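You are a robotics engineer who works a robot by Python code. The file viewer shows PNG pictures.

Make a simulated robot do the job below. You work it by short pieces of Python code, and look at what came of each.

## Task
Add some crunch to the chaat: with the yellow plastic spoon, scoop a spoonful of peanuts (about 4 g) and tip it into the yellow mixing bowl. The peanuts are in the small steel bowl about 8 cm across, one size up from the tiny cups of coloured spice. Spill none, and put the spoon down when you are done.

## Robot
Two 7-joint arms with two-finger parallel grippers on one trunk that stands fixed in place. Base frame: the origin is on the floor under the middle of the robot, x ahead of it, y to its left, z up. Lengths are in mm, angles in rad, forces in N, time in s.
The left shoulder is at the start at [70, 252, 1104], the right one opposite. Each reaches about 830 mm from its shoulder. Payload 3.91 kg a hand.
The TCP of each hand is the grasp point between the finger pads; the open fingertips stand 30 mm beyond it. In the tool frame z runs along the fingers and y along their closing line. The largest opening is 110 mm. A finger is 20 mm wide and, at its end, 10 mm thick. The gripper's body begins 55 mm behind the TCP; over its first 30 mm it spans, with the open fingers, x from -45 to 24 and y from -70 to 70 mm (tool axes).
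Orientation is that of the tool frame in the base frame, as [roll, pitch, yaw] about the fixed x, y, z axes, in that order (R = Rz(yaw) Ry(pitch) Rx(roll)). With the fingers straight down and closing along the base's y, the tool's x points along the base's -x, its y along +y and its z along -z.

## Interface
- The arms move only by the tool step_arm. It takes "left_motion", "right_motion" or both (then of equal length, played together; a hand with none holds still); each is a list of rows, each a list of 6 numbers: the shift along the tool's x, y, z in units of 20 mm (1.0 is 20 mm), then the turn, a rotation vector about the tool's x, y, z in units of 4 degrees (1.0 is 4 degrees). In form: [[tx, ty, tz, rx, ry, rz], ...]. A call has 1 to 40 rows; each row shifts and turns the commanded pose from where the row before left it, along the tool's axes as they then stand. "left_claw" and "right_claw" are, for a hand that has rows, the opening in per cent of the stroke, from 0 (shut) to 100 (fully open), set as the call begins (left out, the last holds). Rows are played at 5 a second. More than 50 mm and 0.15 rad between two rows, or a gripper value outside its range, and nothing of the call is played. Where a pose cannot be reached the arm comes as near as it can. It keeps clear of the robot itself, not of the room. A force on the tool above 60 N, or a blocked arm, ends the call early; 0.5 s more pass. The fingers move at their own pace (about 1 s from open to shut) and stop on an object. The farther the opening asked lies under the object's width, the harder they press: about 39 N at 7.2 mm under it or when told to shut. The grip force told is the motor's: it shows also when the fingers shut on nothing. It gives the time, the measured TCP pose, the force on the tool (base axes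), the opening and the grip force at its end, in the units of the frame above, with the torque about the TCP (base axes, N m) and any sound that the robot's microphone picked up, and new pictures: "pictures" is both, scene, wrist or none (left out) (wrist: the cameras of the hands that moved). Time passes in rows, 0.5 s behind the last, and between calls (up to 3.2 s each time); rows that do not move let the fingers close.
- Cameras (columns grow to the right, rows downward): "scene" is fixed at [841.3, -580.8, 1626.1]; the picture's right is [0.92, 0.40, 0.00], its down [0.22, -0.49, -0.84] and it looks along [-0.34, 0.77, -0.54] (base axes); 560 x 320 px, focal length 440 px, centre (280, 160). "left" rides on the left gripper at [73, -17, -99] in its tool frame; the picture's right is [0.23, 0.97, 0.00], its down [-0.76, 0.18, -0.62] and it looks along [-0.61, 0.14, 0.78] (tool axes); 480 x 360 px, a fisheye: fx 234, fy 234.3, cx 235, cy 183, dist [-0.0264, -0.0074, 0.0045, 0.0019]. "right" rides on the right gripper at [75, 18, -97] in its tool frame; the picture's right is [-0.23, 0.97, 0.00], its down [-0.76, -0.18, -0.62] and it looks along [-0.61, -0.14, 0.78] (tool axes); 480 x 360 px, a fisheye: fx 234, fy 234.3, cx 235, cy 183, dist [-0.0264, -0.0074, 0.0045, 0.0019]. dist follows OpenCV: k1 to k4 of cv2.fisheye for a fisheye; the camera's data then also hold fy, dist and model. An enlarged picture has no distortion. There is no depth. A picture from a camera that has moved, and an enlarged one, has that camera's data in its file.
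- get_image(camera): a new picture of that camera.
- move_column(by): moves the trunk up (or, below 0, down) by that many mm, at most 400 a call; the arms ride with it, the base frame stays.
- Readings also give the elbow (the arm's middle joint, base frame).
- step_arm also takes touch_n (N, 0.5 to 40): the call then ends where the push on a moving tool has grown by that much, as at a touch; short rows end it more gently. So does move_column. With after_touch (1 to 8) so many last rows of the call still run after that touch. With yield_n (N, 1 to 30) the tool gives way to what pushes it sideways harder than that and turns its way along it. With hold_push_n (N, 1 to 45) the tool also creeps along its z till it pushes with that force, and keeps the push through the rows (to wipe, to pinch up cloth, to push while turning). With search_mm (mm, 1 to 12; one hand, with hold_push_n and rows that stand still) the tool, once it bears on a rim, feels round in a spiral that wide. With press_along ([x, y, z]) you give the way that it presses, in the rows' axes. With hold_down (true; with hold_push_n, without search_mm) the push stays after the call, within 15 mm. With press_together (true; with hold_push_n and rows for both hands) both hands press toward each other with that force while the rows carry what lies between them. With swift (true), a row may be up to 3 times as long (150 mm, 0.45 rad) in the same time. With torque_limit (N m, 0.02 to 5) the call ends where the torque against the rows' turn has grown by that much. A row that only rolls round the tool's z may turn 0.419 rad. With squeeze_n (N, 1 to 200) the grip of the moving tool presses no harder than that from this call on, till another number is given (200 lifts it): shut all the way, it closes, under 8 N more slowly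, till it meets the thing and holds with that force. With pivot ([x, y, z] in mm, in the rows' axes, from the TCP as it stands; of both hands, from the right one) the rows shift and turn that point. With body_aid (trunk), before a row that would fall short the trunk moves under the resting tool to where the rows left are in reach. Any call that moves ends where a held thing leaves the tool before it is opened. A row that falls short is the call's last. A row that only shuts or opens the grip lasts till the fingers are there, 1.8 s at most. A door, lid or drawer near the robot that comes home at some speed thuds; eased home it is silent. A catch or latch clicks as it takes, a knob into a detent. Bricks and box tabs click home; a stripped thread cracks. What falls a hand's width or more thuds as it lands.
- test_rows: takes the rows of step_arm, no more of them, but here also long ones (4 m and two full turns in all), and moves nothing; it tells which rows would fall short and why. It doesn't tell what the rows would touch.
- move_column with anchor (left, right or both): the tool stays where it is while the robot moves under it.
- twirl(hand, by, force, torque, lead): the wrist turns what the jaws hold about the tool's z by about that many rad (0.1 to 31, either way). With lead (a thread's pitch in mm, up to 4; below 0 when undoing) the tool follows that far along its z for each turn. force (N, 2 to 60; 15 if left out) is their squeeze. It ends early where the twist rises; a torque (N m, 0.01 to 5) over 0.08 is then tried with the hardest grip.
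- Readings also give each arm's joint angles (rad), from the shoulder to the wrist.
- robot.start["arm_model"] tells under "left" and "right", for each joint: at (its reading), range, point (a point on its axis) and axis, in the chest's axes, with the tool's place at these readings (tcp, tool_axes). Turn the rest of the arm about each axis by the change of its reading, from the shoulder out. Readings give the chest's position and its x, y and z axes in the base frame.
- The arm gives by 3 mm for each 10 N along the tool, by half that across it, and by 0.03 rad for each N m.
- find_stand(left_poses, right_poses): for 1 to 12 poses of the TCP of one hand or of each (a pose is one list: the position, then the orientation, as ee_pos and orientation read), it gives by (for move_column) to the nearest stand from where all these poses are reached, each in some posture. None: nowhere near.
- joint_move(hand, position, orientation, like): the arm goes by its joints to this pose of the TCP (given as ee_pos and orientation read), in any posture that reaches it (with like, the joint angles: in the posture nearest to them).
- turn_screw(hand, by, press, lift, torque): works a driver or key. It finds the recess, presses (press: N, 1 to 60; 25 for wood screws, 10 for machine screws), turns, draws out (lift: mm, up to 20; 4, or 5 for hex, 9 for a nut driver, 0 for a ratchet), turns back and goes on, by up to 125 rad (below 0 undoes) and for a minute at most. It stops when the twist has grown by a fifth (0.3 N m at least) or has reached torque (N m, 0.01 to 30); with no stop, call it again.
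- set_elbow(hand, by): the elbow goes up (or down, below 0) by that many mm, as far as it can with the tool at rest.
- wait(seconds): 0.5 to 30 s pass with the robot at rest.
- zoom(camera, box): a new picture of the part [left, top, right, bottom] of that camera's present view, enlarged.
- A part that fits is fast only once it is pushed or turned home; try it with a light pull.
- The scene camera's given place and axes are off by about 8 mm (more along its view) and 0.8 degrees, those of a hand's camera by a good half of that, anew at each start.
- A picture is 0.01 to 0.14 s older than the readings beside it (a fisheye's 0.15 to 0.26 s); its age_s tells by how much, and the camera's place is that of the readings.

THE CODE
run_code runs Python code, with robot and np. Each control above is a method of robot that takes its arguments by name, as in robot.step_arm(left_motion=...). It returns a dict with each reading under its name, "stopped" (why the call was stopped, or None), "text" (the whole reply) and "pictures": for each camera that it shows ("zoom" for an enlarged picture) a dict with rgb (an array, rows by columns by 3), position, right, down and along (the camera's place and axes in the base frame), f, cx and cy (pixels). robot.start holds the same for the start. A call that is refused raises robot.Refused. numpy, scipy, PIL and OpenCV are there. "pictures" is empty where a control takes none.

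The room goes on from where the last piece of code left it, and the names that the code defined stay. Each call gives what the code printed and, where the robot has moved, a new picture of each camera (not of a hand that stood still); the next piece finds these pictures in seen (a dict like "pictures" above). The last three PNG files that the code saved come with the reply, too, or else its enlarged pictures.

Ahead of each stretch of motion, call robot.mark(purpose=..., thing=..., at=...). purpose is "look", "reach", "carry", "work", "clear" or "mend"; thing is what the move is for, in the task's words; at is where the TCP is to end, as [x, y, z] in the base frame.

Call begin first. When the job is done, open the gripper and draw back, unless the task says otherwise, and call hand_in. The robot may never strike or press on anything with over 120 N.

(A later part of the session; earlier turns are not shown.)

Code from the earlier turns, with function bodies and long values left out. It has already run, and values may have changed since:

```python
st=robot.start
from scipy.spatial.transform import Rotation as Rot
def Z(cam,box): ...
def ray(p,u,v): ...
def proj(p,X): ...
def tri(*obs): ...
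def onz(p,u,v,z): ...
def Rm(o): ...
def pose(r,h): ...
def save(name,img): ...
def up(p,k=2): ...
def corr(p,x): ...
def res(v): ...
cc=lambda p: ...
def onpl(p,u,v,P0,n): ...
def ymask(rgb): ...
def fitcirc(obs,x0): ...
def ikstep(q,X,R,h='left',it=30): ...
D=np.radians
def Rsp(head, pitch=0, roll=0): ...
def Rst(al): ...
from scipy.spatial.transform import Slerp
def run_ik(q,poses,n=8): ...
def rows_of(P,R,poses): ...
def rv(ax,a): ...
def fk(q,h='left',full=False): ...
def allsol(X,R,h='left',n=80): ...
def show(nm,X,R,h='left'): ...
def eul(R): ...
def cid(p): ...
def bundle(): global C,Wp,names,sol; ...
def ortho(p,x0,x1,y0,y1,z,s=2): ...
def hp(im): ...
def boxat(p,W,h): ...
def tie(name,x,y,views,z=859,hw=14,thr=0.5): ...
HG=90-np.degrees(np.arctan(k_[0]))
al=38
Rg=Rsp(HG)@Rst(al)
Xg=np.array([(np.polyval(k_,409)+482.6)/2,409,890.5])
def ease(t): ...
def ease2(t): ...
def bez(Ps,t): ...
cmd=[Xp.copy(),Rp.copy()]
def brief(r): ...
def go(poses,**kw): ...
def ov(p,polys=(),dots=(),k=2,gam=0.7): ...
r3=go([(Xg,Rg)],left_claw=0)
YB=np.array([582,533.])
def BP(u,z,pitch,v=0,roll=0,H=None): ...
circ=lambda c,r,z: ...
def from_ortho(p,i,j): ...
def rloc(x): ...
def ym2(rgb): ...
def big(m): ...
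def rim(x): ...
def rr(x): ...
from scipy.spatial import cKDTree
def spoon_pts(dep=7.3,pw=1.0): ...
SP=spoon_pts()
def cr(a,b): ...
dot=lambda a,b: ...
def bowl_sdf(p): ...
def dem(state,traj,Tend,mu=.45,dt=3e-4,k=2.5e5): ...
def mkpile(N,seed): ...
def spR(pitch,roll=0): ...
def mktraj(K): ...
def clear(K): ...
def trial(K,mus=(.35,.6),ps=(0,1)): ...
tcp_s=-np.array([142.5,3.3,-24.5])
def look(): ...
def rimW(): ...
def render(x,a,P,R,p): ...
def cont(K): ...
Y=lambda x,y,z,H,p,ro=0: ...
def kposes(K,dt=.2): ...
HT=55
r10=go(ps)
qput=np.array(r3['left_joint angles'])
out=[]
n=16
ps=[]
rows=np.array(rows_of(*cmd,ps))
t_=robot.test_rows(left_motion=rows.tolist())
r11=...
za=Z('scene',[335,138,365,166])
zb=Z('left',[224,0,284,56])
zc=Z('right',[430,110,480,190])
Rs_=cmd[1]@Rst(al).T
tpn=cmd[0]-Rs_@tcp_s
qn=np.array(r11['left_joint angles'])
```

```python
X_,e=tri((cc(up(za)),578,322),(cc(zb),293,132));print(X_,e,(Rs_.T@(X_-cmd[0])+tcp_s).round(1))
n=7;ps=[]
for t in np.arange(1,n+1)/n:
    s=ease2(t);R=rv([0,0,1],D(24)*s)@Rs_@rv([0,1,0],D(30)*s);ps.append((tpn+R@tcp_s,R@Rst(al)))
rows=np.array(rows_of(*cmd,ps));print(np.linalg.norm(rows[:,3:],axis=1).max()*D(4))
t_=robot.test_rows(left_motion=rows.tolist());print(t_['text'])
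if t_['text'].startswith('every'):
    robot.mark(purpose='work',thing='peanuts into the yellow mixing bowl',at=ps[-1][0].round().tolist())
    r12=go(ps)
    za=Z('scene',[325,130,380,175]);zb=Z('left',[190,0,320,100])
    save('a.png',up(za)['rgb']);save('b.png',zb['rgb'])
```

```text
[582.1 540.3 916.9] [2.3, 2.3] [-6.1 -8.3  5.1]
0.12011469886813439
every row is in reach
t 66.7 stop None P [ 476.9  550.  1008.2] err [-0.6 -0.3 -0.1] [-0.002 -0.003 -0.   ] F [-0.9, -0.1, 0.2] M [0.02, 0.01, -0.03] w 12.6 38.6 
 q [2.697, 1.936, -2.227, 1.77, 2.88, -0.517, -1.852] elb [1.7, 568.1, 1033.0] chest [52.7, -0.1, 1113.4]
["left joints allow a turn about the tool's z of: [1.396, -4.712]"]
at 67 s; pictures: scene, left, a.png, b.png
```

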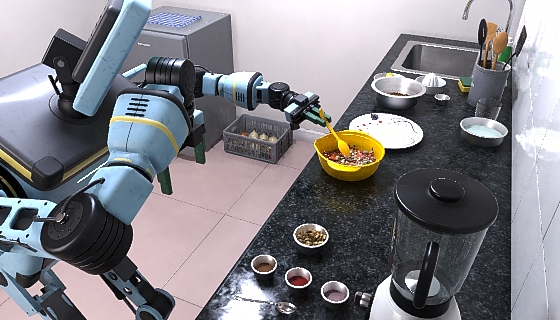

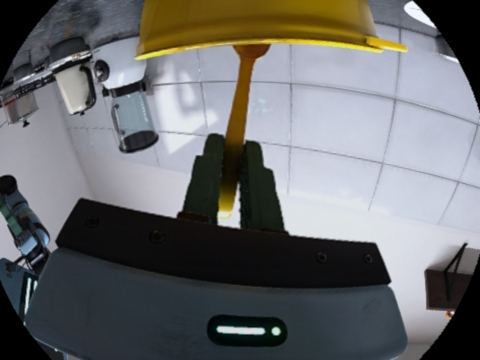

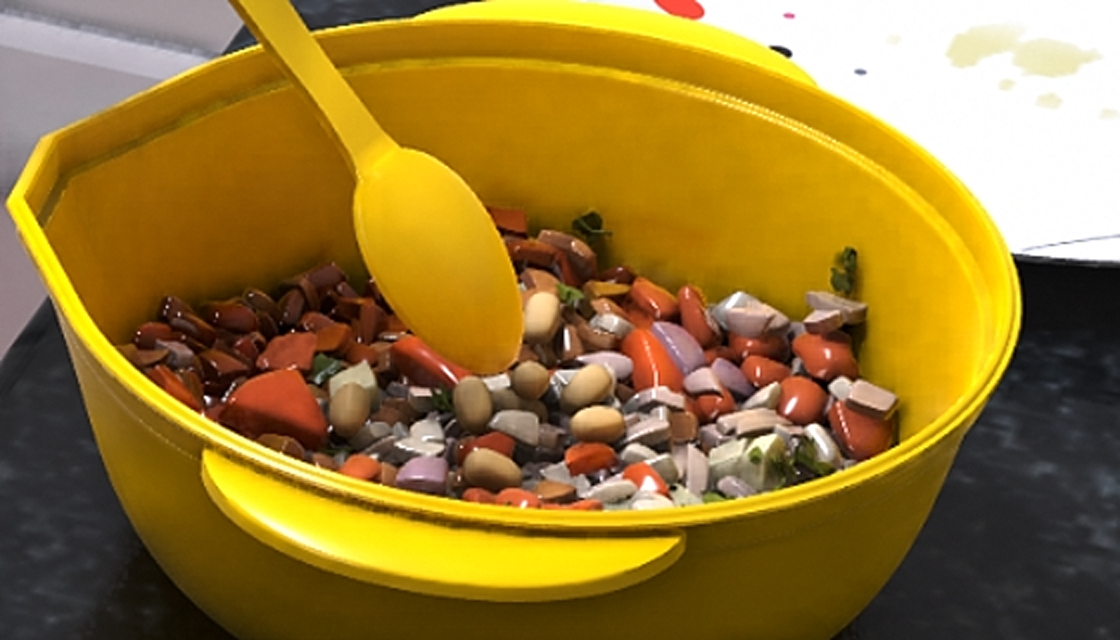

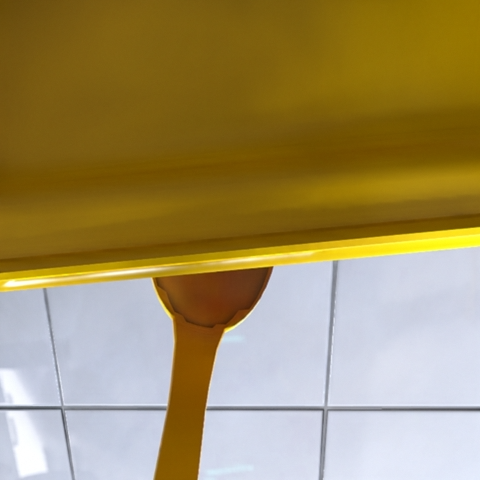

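```python
zc=Z('right',[446,140,480,174])
Rs_=cmd[1]@Rst(al).T;tpn=cmd[0]-Rs_@tcp_s
Xd=Xg+[3,-22,0.3];Rd_=Rg
sl=Slerp([0,1],Rot.from_matrix([cmd[1],Rd_]));print(np.degrees(Rot.from_matrix(cmd[1].T@Rd_).magnitude()))
SPall=np.vstack([SP[::60],[[-169,0,-7],[-140,0,3],[-120,0,3]]])
FING=np.array([[x,y,z] for x in(-10,10) for y in(-18,18) for z in(30,0)]+[[x,y,z] for x in(-45,24) for y in(-70,0,70) for z in(-55,-90)]+[[73+a,-17+b,-99+c] for a in(-20,25) for b in(-20,20) for c in(-30,15)])
def ybclear(W):
    tt=np.linspace(0,2*np.pi,120);B=[]
    for z,r in((936,103),(925,98),(910,94),(895,88),(880,78),(865,62)):
        rr_=r+(9 if z>915 else 4)*np.exp(-((tt-D(189))/.25)**2)+(22 if z>920 else 0)*(np.abs(tt-D(279))<.4)
        B.append(np.stack([YB[0]+rr_*np.cos(tt),YB[1]+rr_*np.sin(tt),0*tt+z],1))
    return cKDTree(np.vstack(B)).query(W)[0].min()
n=30;ps=[]
for t in np.arange(1,n+1)/n:
    s=ease2(t);R=sl(ease2(np.clip(t/.8,0,1))).as_matrix()
    X=bez([cmd[0],cmd[0]+[0,-30,45],[470,380,1040],[445,330,930],Xd+[-12,-12,30],Xd],s)
    ps.append((X,R));Rq_=R@Rst(al).T;tp=X-Rq_@tcp_s
    print(round(t,2),X.round(),'tip',tp.round(),'clr spoon',ybclear(SPall@Rq_.T+tp).round(),'hand',ybclear(FING@R.T+X).round(),'wr',(X-190*R[:,2]).round())
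rows=np.array(rows_of(*cmd,ps));print(np.linalg.norm(rows[:,3:],axis=1).max()*D(4));print(robot.test_rows(left_motion=rows.tolist())['text'])
```

```text
124.90462344467811
0.03 [ 477.  550. 1009.] tip [580. 532. 909.] clr spoon 61.0 hand 58.0 wr [ 305.  628. 1021.]
0.07 [ 477.  548. 1011.] tip [578. 533. 908.] clr spoon 61.0 hand 60.0 wr [ 305.  627. 1028.]
0.1 [ 477.  545. 1014.] tip [575. 533. 908.] clr spoon 61.0 hand 63.0 wr [ 307.  624. 1040.]
0.13 [ 477.  541. 1018.] tip [570. 533. 907.] clr spoon 59.0 hand 65.0 wr [ 308.  619. 1055.]
0.17 [ 477.  534. 1022.] tip [564. 533. 906.] clr spoon 54.0 hand 65.0 wr [ 311.  612. 1072.]
0.2 [ 477.  525. 1025.] tip [556. 532. 905.] clr spoon 47.0 hand 64.0 wr [ 315.  601. 1091.]
0.23 [ 476.  514. 1028.] tip [548. 529. 903.] clr spoon 39.0 hand 63.0 wr [ 321.  585. 1111.]
0.27 [ 475.  500. 1029.] tip [538. 526. 901.] clr spoon 29.0 hand 62.0 wr [ 327.  566. 1129.]
0.3 [ 474.  485. 1028.] tip [527. 522. 899.] clr spoon 18.0 hand 60.0 wr [ 336.  542. 1145.]
0.33 [ 472.  468. 1025.] tip [516. 518. 897.] clr spoon 6.0 hand 60.0 wr [ 345.  515. 1159.]
0.37 [ 471.  451. 1021.] tip [505. 513. 895.] clr spoon 1.0 hand 61.0 wr [ 356.  485. 1168.]
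0.4 [ 469.  434. 1014.] tip [494. 508. 892.] clr spoon 0.0 hand 60.0 wr [ 368.  454. 1173.]
0.43 [ 467.  418. 1005.] tip [484. 504. 890.] clr spoon 2.0 hand 57.0 wr [ 380.  423. 1174.]
0.47 [466. 403. 995.] tip [475. 501. 889.] clr spoon 10.0 hand 57.0 wr [ 393.  392. 1170.]
0.5 [465. 391. 983.] tip [467. 499. 887.] clr spoon 18.0 hand 59.0 wr [ 406.  363. 1162.]
0.53 [464. 381. 972.] tip [461. 498. 887.] clr spoon 24.0 hand 62.0 wr [ 419.  337. 1151.]
0.57 [464. 375. 960.] tip [458. 499. 886.] clr spoon 28.0 hand 65.0 wr [ 431.  315. 1138.]
0.6 [465. 370. 949.] tip [456. 500. 886.] clr spoon 31.0 hand 68.0 wr [ 442.  296. 1123.]
0.63 [466. 368. 939.] tip [455. 503. 887.] clr spoon 31.0 hand 70.0 wr [ 453.  282. 1108.]
0.67 [468. 368. 930.] tip [456. 506. 887.] clr spoon 29.0 hand 71.0 wr [ 463.  271. 1094.]
0.7 [471. 370. 923.] tip [458. 510. 887.] clr spoon 26.0 hand 69.0 wr [ 471.  265. 1081.]
0.73 [473. 373. 916.] tip [461. 514. 886.] clr spoon 23.0 hand 63.0 wr [ 478.  261. 1070.]
0.77 [476. 376. 910.] tip [463. 517. 884.] clr spoon 21.0 hand 57.0 wr [ 483.  260. 1061.]
0.8 [478. 379. 905.] tip [466. 521. 881.] clr spoon 21.0 hand 51.0 wr [ 486.  262. 1055.]
0.83 [481. 381. 901.] tip [468. 523. 877.] clr spoon 21.0 hand 46.0 wr [ 488.  265. 1051.]
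0.87 [483. 383. 898.] tip [470. 525. 873.] clr spoon 20.0 hand 42.0 wr [ 490.  267. 1047.]
0.9 [484. 385. 895.] tip [471. 527. 870.] clr spoon 19.0 hand 39.0 wr [ 492.  268. 1045.]
0.93 [485. 386. 893.] tip [472. 528. 868.] clr spoon 20.0 hand 37.0 wr [ 493.  269. 1042.]
0.97 [486. 387. 891.] tip [473. 529. 867.] clr spoon 20.0 hand 36.0 wr [ 493.  270. 1041.]
1.0 [486. 387. 891.] tip [473. 529. 866.] clr spoon 20.0 hand 36.0 wr [ 493.  270. 1041.]
0.13593441505520945
every row is in reach
at 67 s; pictures: scene, 187_zoom.png
```

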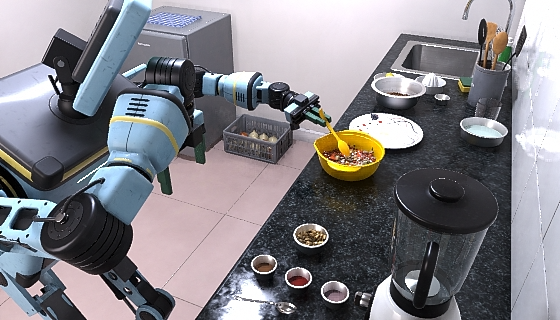

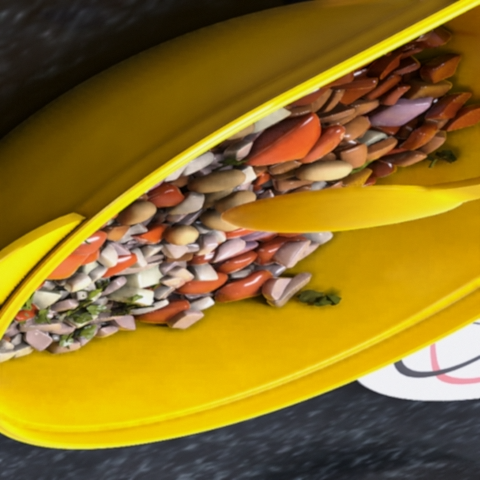

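```python
Xd=Xg+[2,-14,0.2];tpd=Xd-Rsp(HG)@tcp_s
n=30;ps=[];cl_=[]
for t in np.arange(1,n+1)/n:
    s=ease2(t**.85);R=sl(ease2(np.clip(t/.76,0,1))).as_matrix();Rq_=R@Rst(al).T
    tp=bez([tpn,tpn+[-2,-2,75],[530,495,1015],[425,440,950],tpd+[-20,-25,28],tpd],s);X=tp+Rq_@tcp_s
    ps.append((X,R));cl_.append(min(ybclear(SPall@Rq_.T+tp),ybclear(FING@R.T+X)))
    print(round(t,2),X.round(),'tip',tp.round(),'clr',cl_[-1].round(),'wr',(X-190*R[:,2]).round())
rows=np.array(rows_of(*cmd,ps));print(np.linalg.norm(rows[:,3:],axis=1).max()*D(4));t_=robot.test_rows(left_motion=rows.tolist());print(t_['text'])
if t_['text'].startswith('every') and min(cl_)>15:
    robot.mark(purpose='carry',thing='yellow plastic spoon',at=Xd.round().tolist())
    r13=go(ps)
    za=Z('scene',[283,160,335,205]);zb=Z('left',[190,0,320,100]);zc=Z('scene',[325,130,380,175])
```

```text
0.03 [ 478.  549. 1013.] tip [581. 532. 912.] clr 62.0 wr [ 305.  628. 1025.]
0.07 [ 480.  547. 1022.] tip [580. 531. 919.] clr 69.0 wr [ 308.  625. 1040.]
0.1 [ 482.  542. 1035.] tip [579. 531. 928.] clr 71.0 wr [ 312.  621. 1062.]
0.13 [ 485.  535. 1049.] tip [577. 529. 938.] clr 72.0 wr [ 317.  614. 1089.]
0.17 [ 488.  525. 1064.] tip [573. 526. 947.] clr 72.0 wr [ 323.  603. 1119.]
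0.2 [ 490.  513. 1078.] tip [567. 523. 956.] clr 71.0 wr [ 330.  588. 1150.]
0.23 [ 492.  499. 1090.] tip [560. 518. 964.] clr 68.0 wr [ 339.  569. 1179.]
0.27 [ 492.  482. 1098.] tip [551. 513. 970.] clr 63.0 wr [ 349.  545. 1206.]
0.3 [ 492.  465. 1102.] tip [541. 508. 973.] clr 58.0 wr [ 359.  517. 1227.]
0.33 [ 491.  446. 1102.] tip [530. 502. 975.] clr 51.0 wr [ 371.  487. 1243.]
0.37 [ 490.  428. 1097.] tip [518. 497. 973.] clr 43.0 wr [ 383.  454. 1252.]
0.4 [ 487.  410. 1087.] tip [507. 493. 970.] clr 35.0 wr [ 395.  421. 1253.]
0.43 [ 484.  395. 1074.] tip [495. 489. 965.] clr 28.0 wr [ 407.  388. 1247.]
0.47 [ 481.  382. 1057.] tip [485. 487. 958.] clr 22.0 wr [ 419.  358. 1235.]
0.5 [ 478.  371. 1037.] tip [476. 487. 950.] clr 16.0 wr [ 430.  330. 1216.]
0.53 [ 475.  365. 1016.] tip [469. 488. 941.] clr 13.0 wr [ 440.  307. 1194.]
0.57 [473. 361. 995.] tip [464. 490. 931.] clr 13.0 wr [ 449.  288. 1169.]
0.6 [471. 360. 975.] tip [460. 494. 922.] clr 18.0 wr [ 458.  274. 1144.]
0.63 [471. 361. 956.] tip [458. 498. 913.] clr 20.0 wr [ 465.  264. 1119.]
0.67 [471. 364. 939.] tip [458. 504. 904.] clr 23.0 wr [ 471.  258. 1097.]
0.7 [471. 368. 926.] tip [459. 510. 897.] clr 23.0 wr [ 476.  256. 1079.]
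0.73 [473. 373. 915.] tip [460. 515. 890.] clr 22.0 wr [ 480.  257. 1066.]
0.77 [475. 378. 908.] tip [462. 520. 884.] clr 21.0 wr [ 482.  262. 1058.]
0.8 [477. 383. 903.] tip [464. 525. 879.] clr 22.0 wr [ 485.  266. 1053.]
0.83 [479. 387. 899.] tip [467. 529. 875.] clr 21.0 wr [ 487.  270. 1049.]
0.87 [481. 390. 896.] tip [469. 532. 872.] clr 20.0 wr [ 489.  273. 1046.]
0.9 [483. 392. 894.] tip [470. 534. 869.] clr 20.0 wr [ 490.  275. 1043.]
0.93 [484. 394. 892.] tip [471. 536. 868.] clr 20.0 wr [ 492.  277. 1042.]
0.97 [485. 395. 891.] tip [472. 537. 867.] clr 20.0 wr [ 492.  278. 1041.]
1.0 [485. 395. 891.] tip [472. 537. 866.] clr 20.0 wr [ 492.  278. 1040.]
0.1433178501543947
every row is in reach
at 67 s; pictures: scene
```

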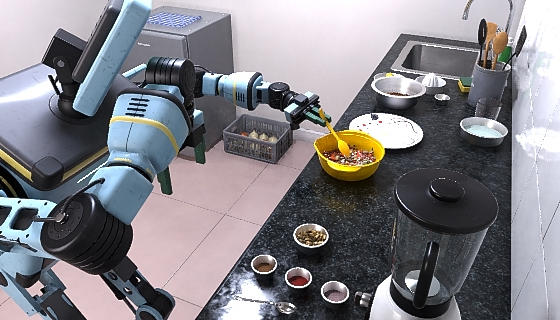

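```python
n=30;ps=[];cl_=[]
for t in np.arange(1,n+1)/n:
    s=ease2(t**.9);R=sl(ease2(np.clip(t/.76,0,1)**.9)).as_matrix();Rq_=R@Rst(al).T
    tp=bez([tpn,tpn+[-2,-2,75],[530,480,1005],[425,405,945],tpd+[-18,-30,26],tpd],s);X=tp+Rq_@tcp_s
    ps.append((X,R));cl_.append(min(ybclear(SPall@Rq_.T+tp),ybclear(FING@R.T+X)))
print(np.round(cl_),min((X-190*R[:,2])[1] for X,R in ps))
rows=np.array(rows_of(*cmd,ps));print(np.linalg.norm(rows[:,3:],axis=1).max()*D(4));t_=robot.test_rows(left_motion=rows.tolist());print(t_['text'])
if t_['text'].startswith('every') and min(cl_)>15:
    robot.mark(purpose='carry',thing='yellow plastic spoon',at=Xd.round().tolist())
    r13=go(ps)
    za=Z('scene',[283,160,335,205]);zb=Z('left',[190,0,320,100]);zc=Z('scene',[325,130,380,175])
```

```text
[61. 69. 70. 71. 71. 69. 66. 61. 55. 48. 40. 33. 26. 22. 19. 19. 21. 25.
 27. 28. 27. 26. 23. 23. 22. 20. 20. 20. 20. 20.] 242.06247483747617
0.13965371367756357
every row is in reach
t 72.9 stop None P [484.5 396.1 892.6] err [-0.3  1.1  1.9] [-0.001  0.001  0.005] F [-0.8, 0.6, 2.3] M [0.11, 0.05, 0.07] w 12.6 39.5 
 q [2.349, 0.878, -2.121, 1.869, 1.297, -1.765, -0.536] elb [297.5, 497.0, 1150.0] chest [52.4, 0.5, 1114.8]
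["left joints allow a turn about the tool's z of: [2.443, -3.491]"]
at 73 s; pictures: scene, left, 194_zoom.png, 195_zoom.png, 196_zoom.png
```

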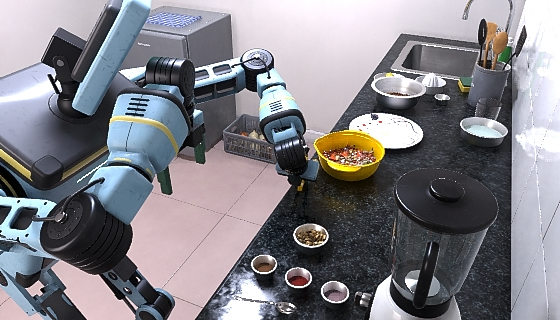

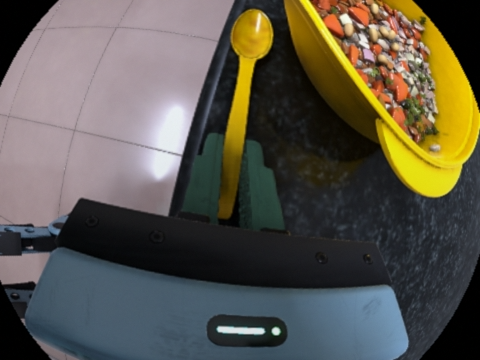

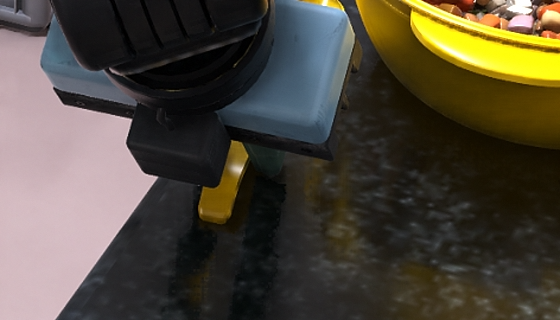

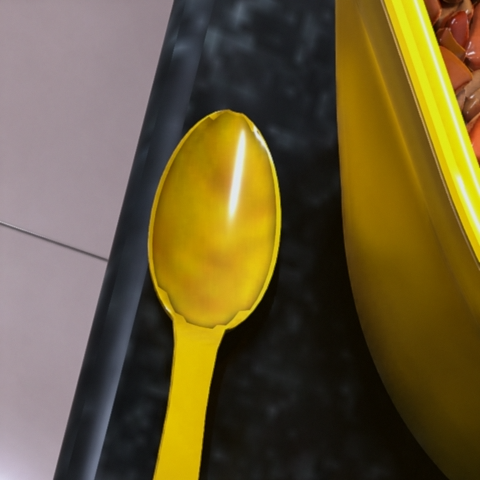

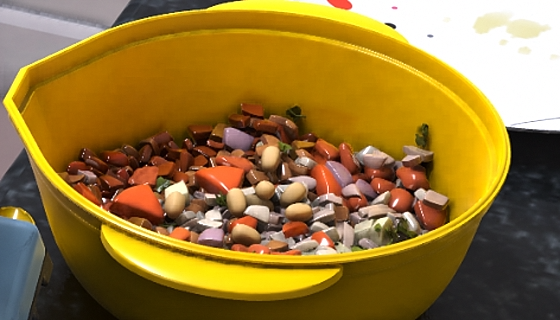

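```python
Xe=Xd+[-25,0,125];X0_,R0_=cmd[0].copy(),cmd[1].copy();sl=Slerp([0,1],Rot.from_matrix([R0_,Rsp(88)@Rst(24)]))
n=9;ps=[(X0_,R0_)]*3+[(bez([X0_,X0_+[0,-5,65],Xe],ease2(t)),sl(ease2(np.clip((t-.15)/.85,0,1))).as_matrix()) for t in np.arange(1,n+1)/n]
t_=robot.test_rows(left_motion=rows_of(*cmd,ps));print(t_['text'])
if t_['text'].startswith('every'):
    robot.mark(purpose='clear',thing='yellow plastic spoon',at=Xe.round().tolist())
    r14=go(ps,left_claw=45)
    zb=Z('left',[225,0,425,180]);za=Z('scene',[225,120,420,320])
    save('a.png',up(zb)['rgb']);save('b.png',up(za)['rgb'])
```

```text
every row is in reach
t 76.1 stop None P [ 458.7  395.3 1015.7] err [-1.1  0.3  0. ] [-0.002  0.001 -0.001] F [0.3, 0.4, -0.2] M [0.03, -0.01, 0.0] w 49.5 0.1 
 q [2.601, 1.077, -1.941, 1.983, 1.532, -1.862, -0.789] elb [233.5, 531.9, 1185.3] chest [53.4, 0.3, 1114.7]
["left joints allow a turn about the tool's z of: [2.094, -3.665]"]
at 76 s; pictures: scene, left, a.png, b.png
```

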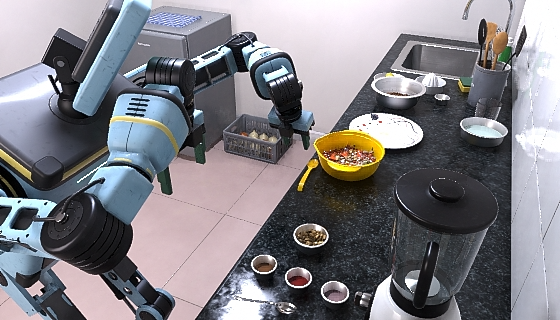

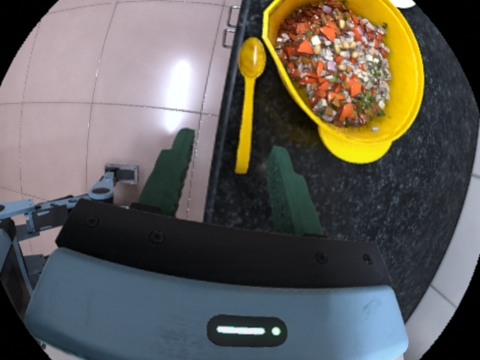

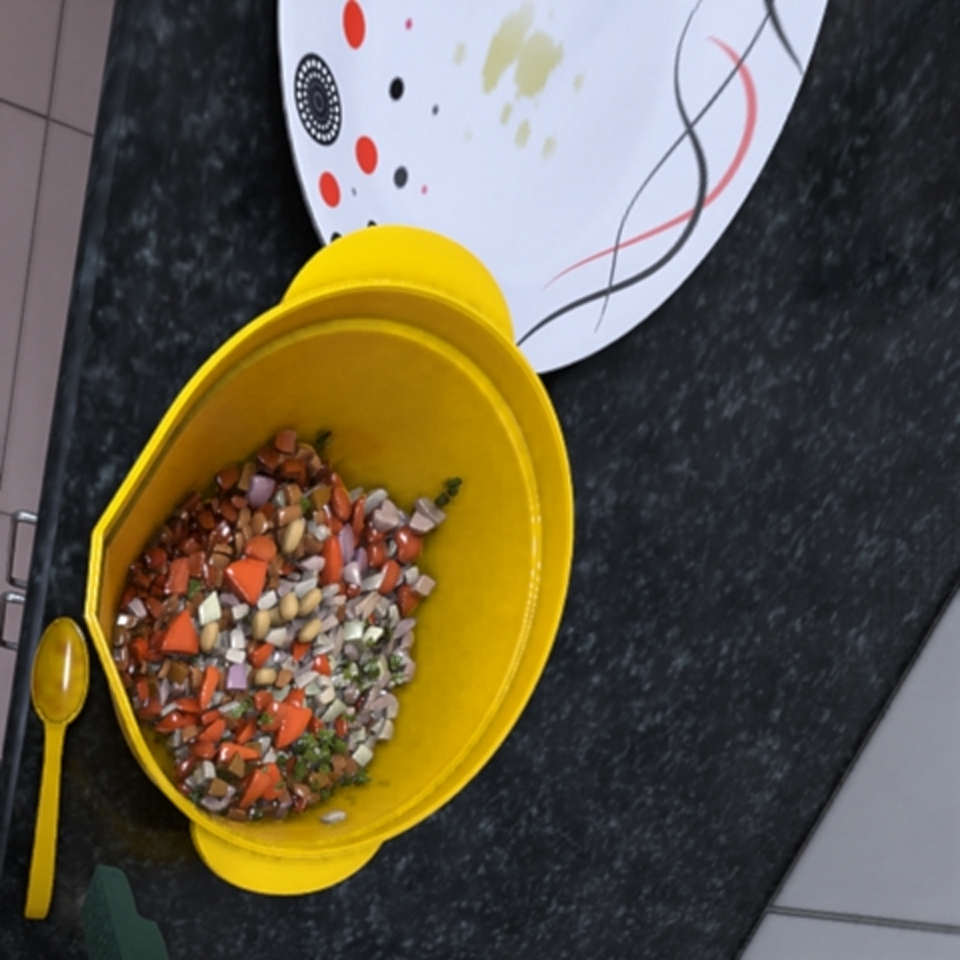

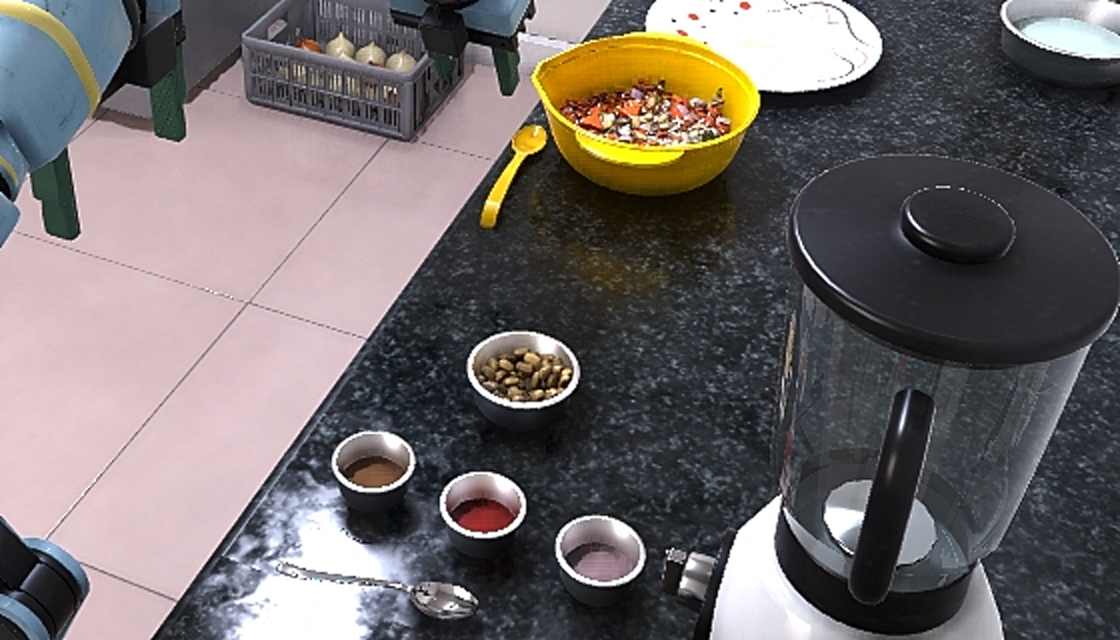

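```python
zb=Z('left',[308,18,372,82]);za=Z('scene',[336,146,364,168])
save('a.png',up(zb)['rgb']);save('b.png',up(za)['rgb'])
```

```text
at 76 s; pictures: a.png, b.png
```

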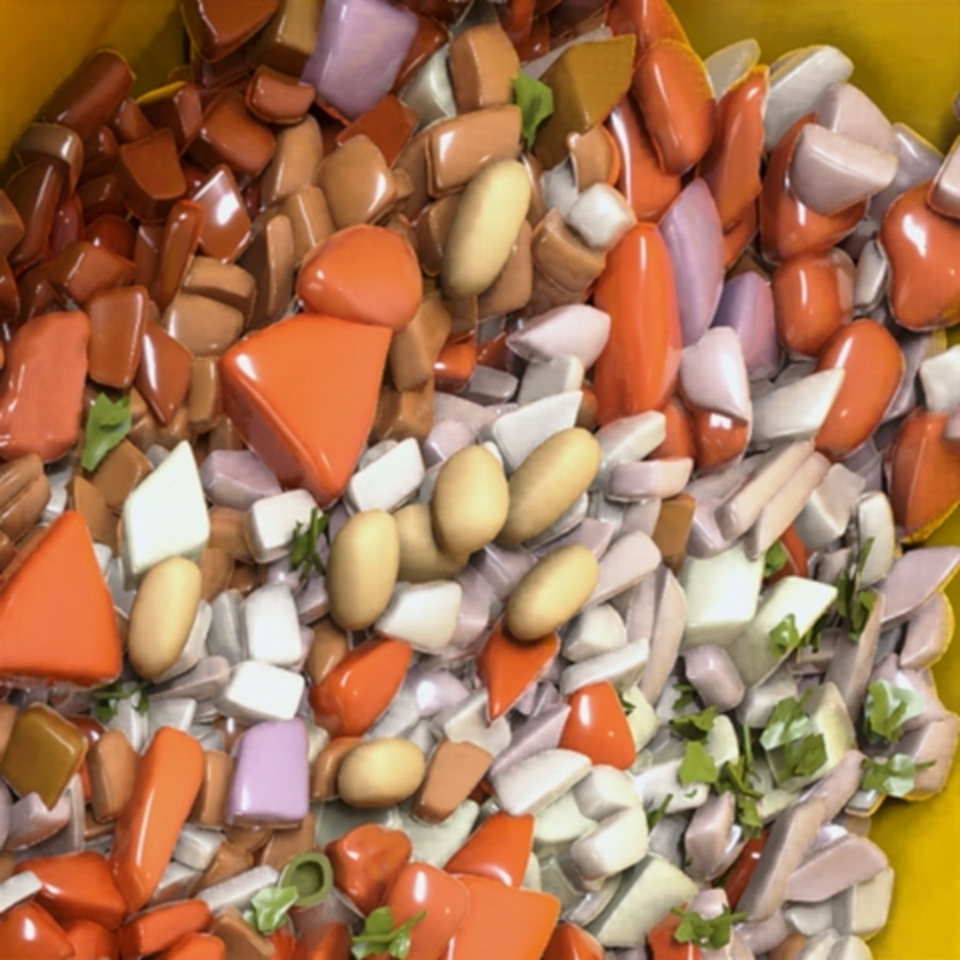

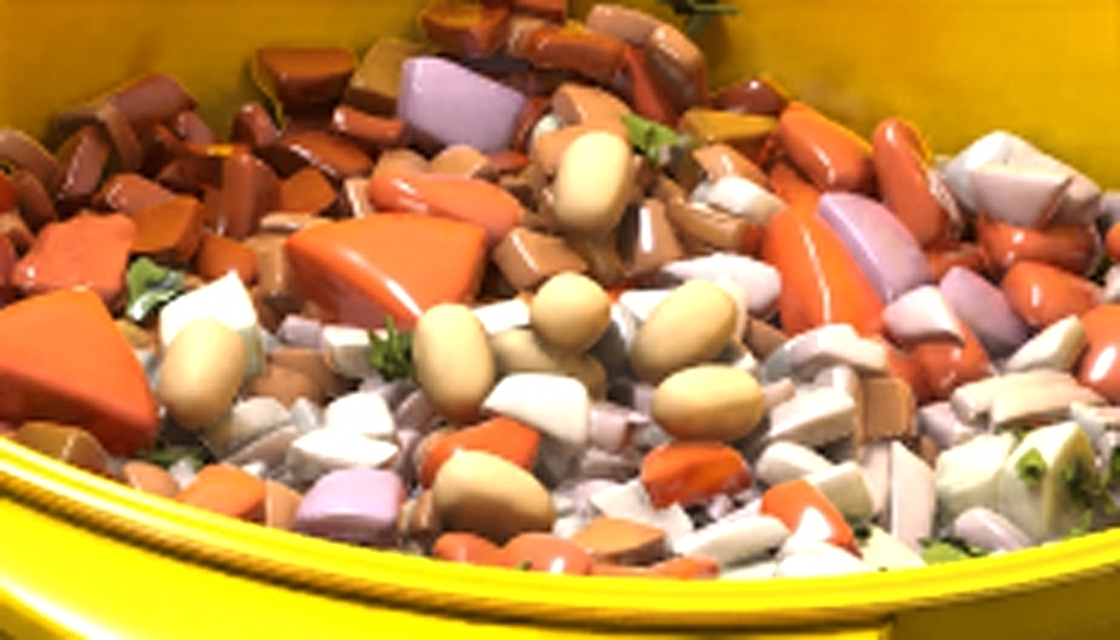

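Request:
hand_in()

```text
Handed in.
```

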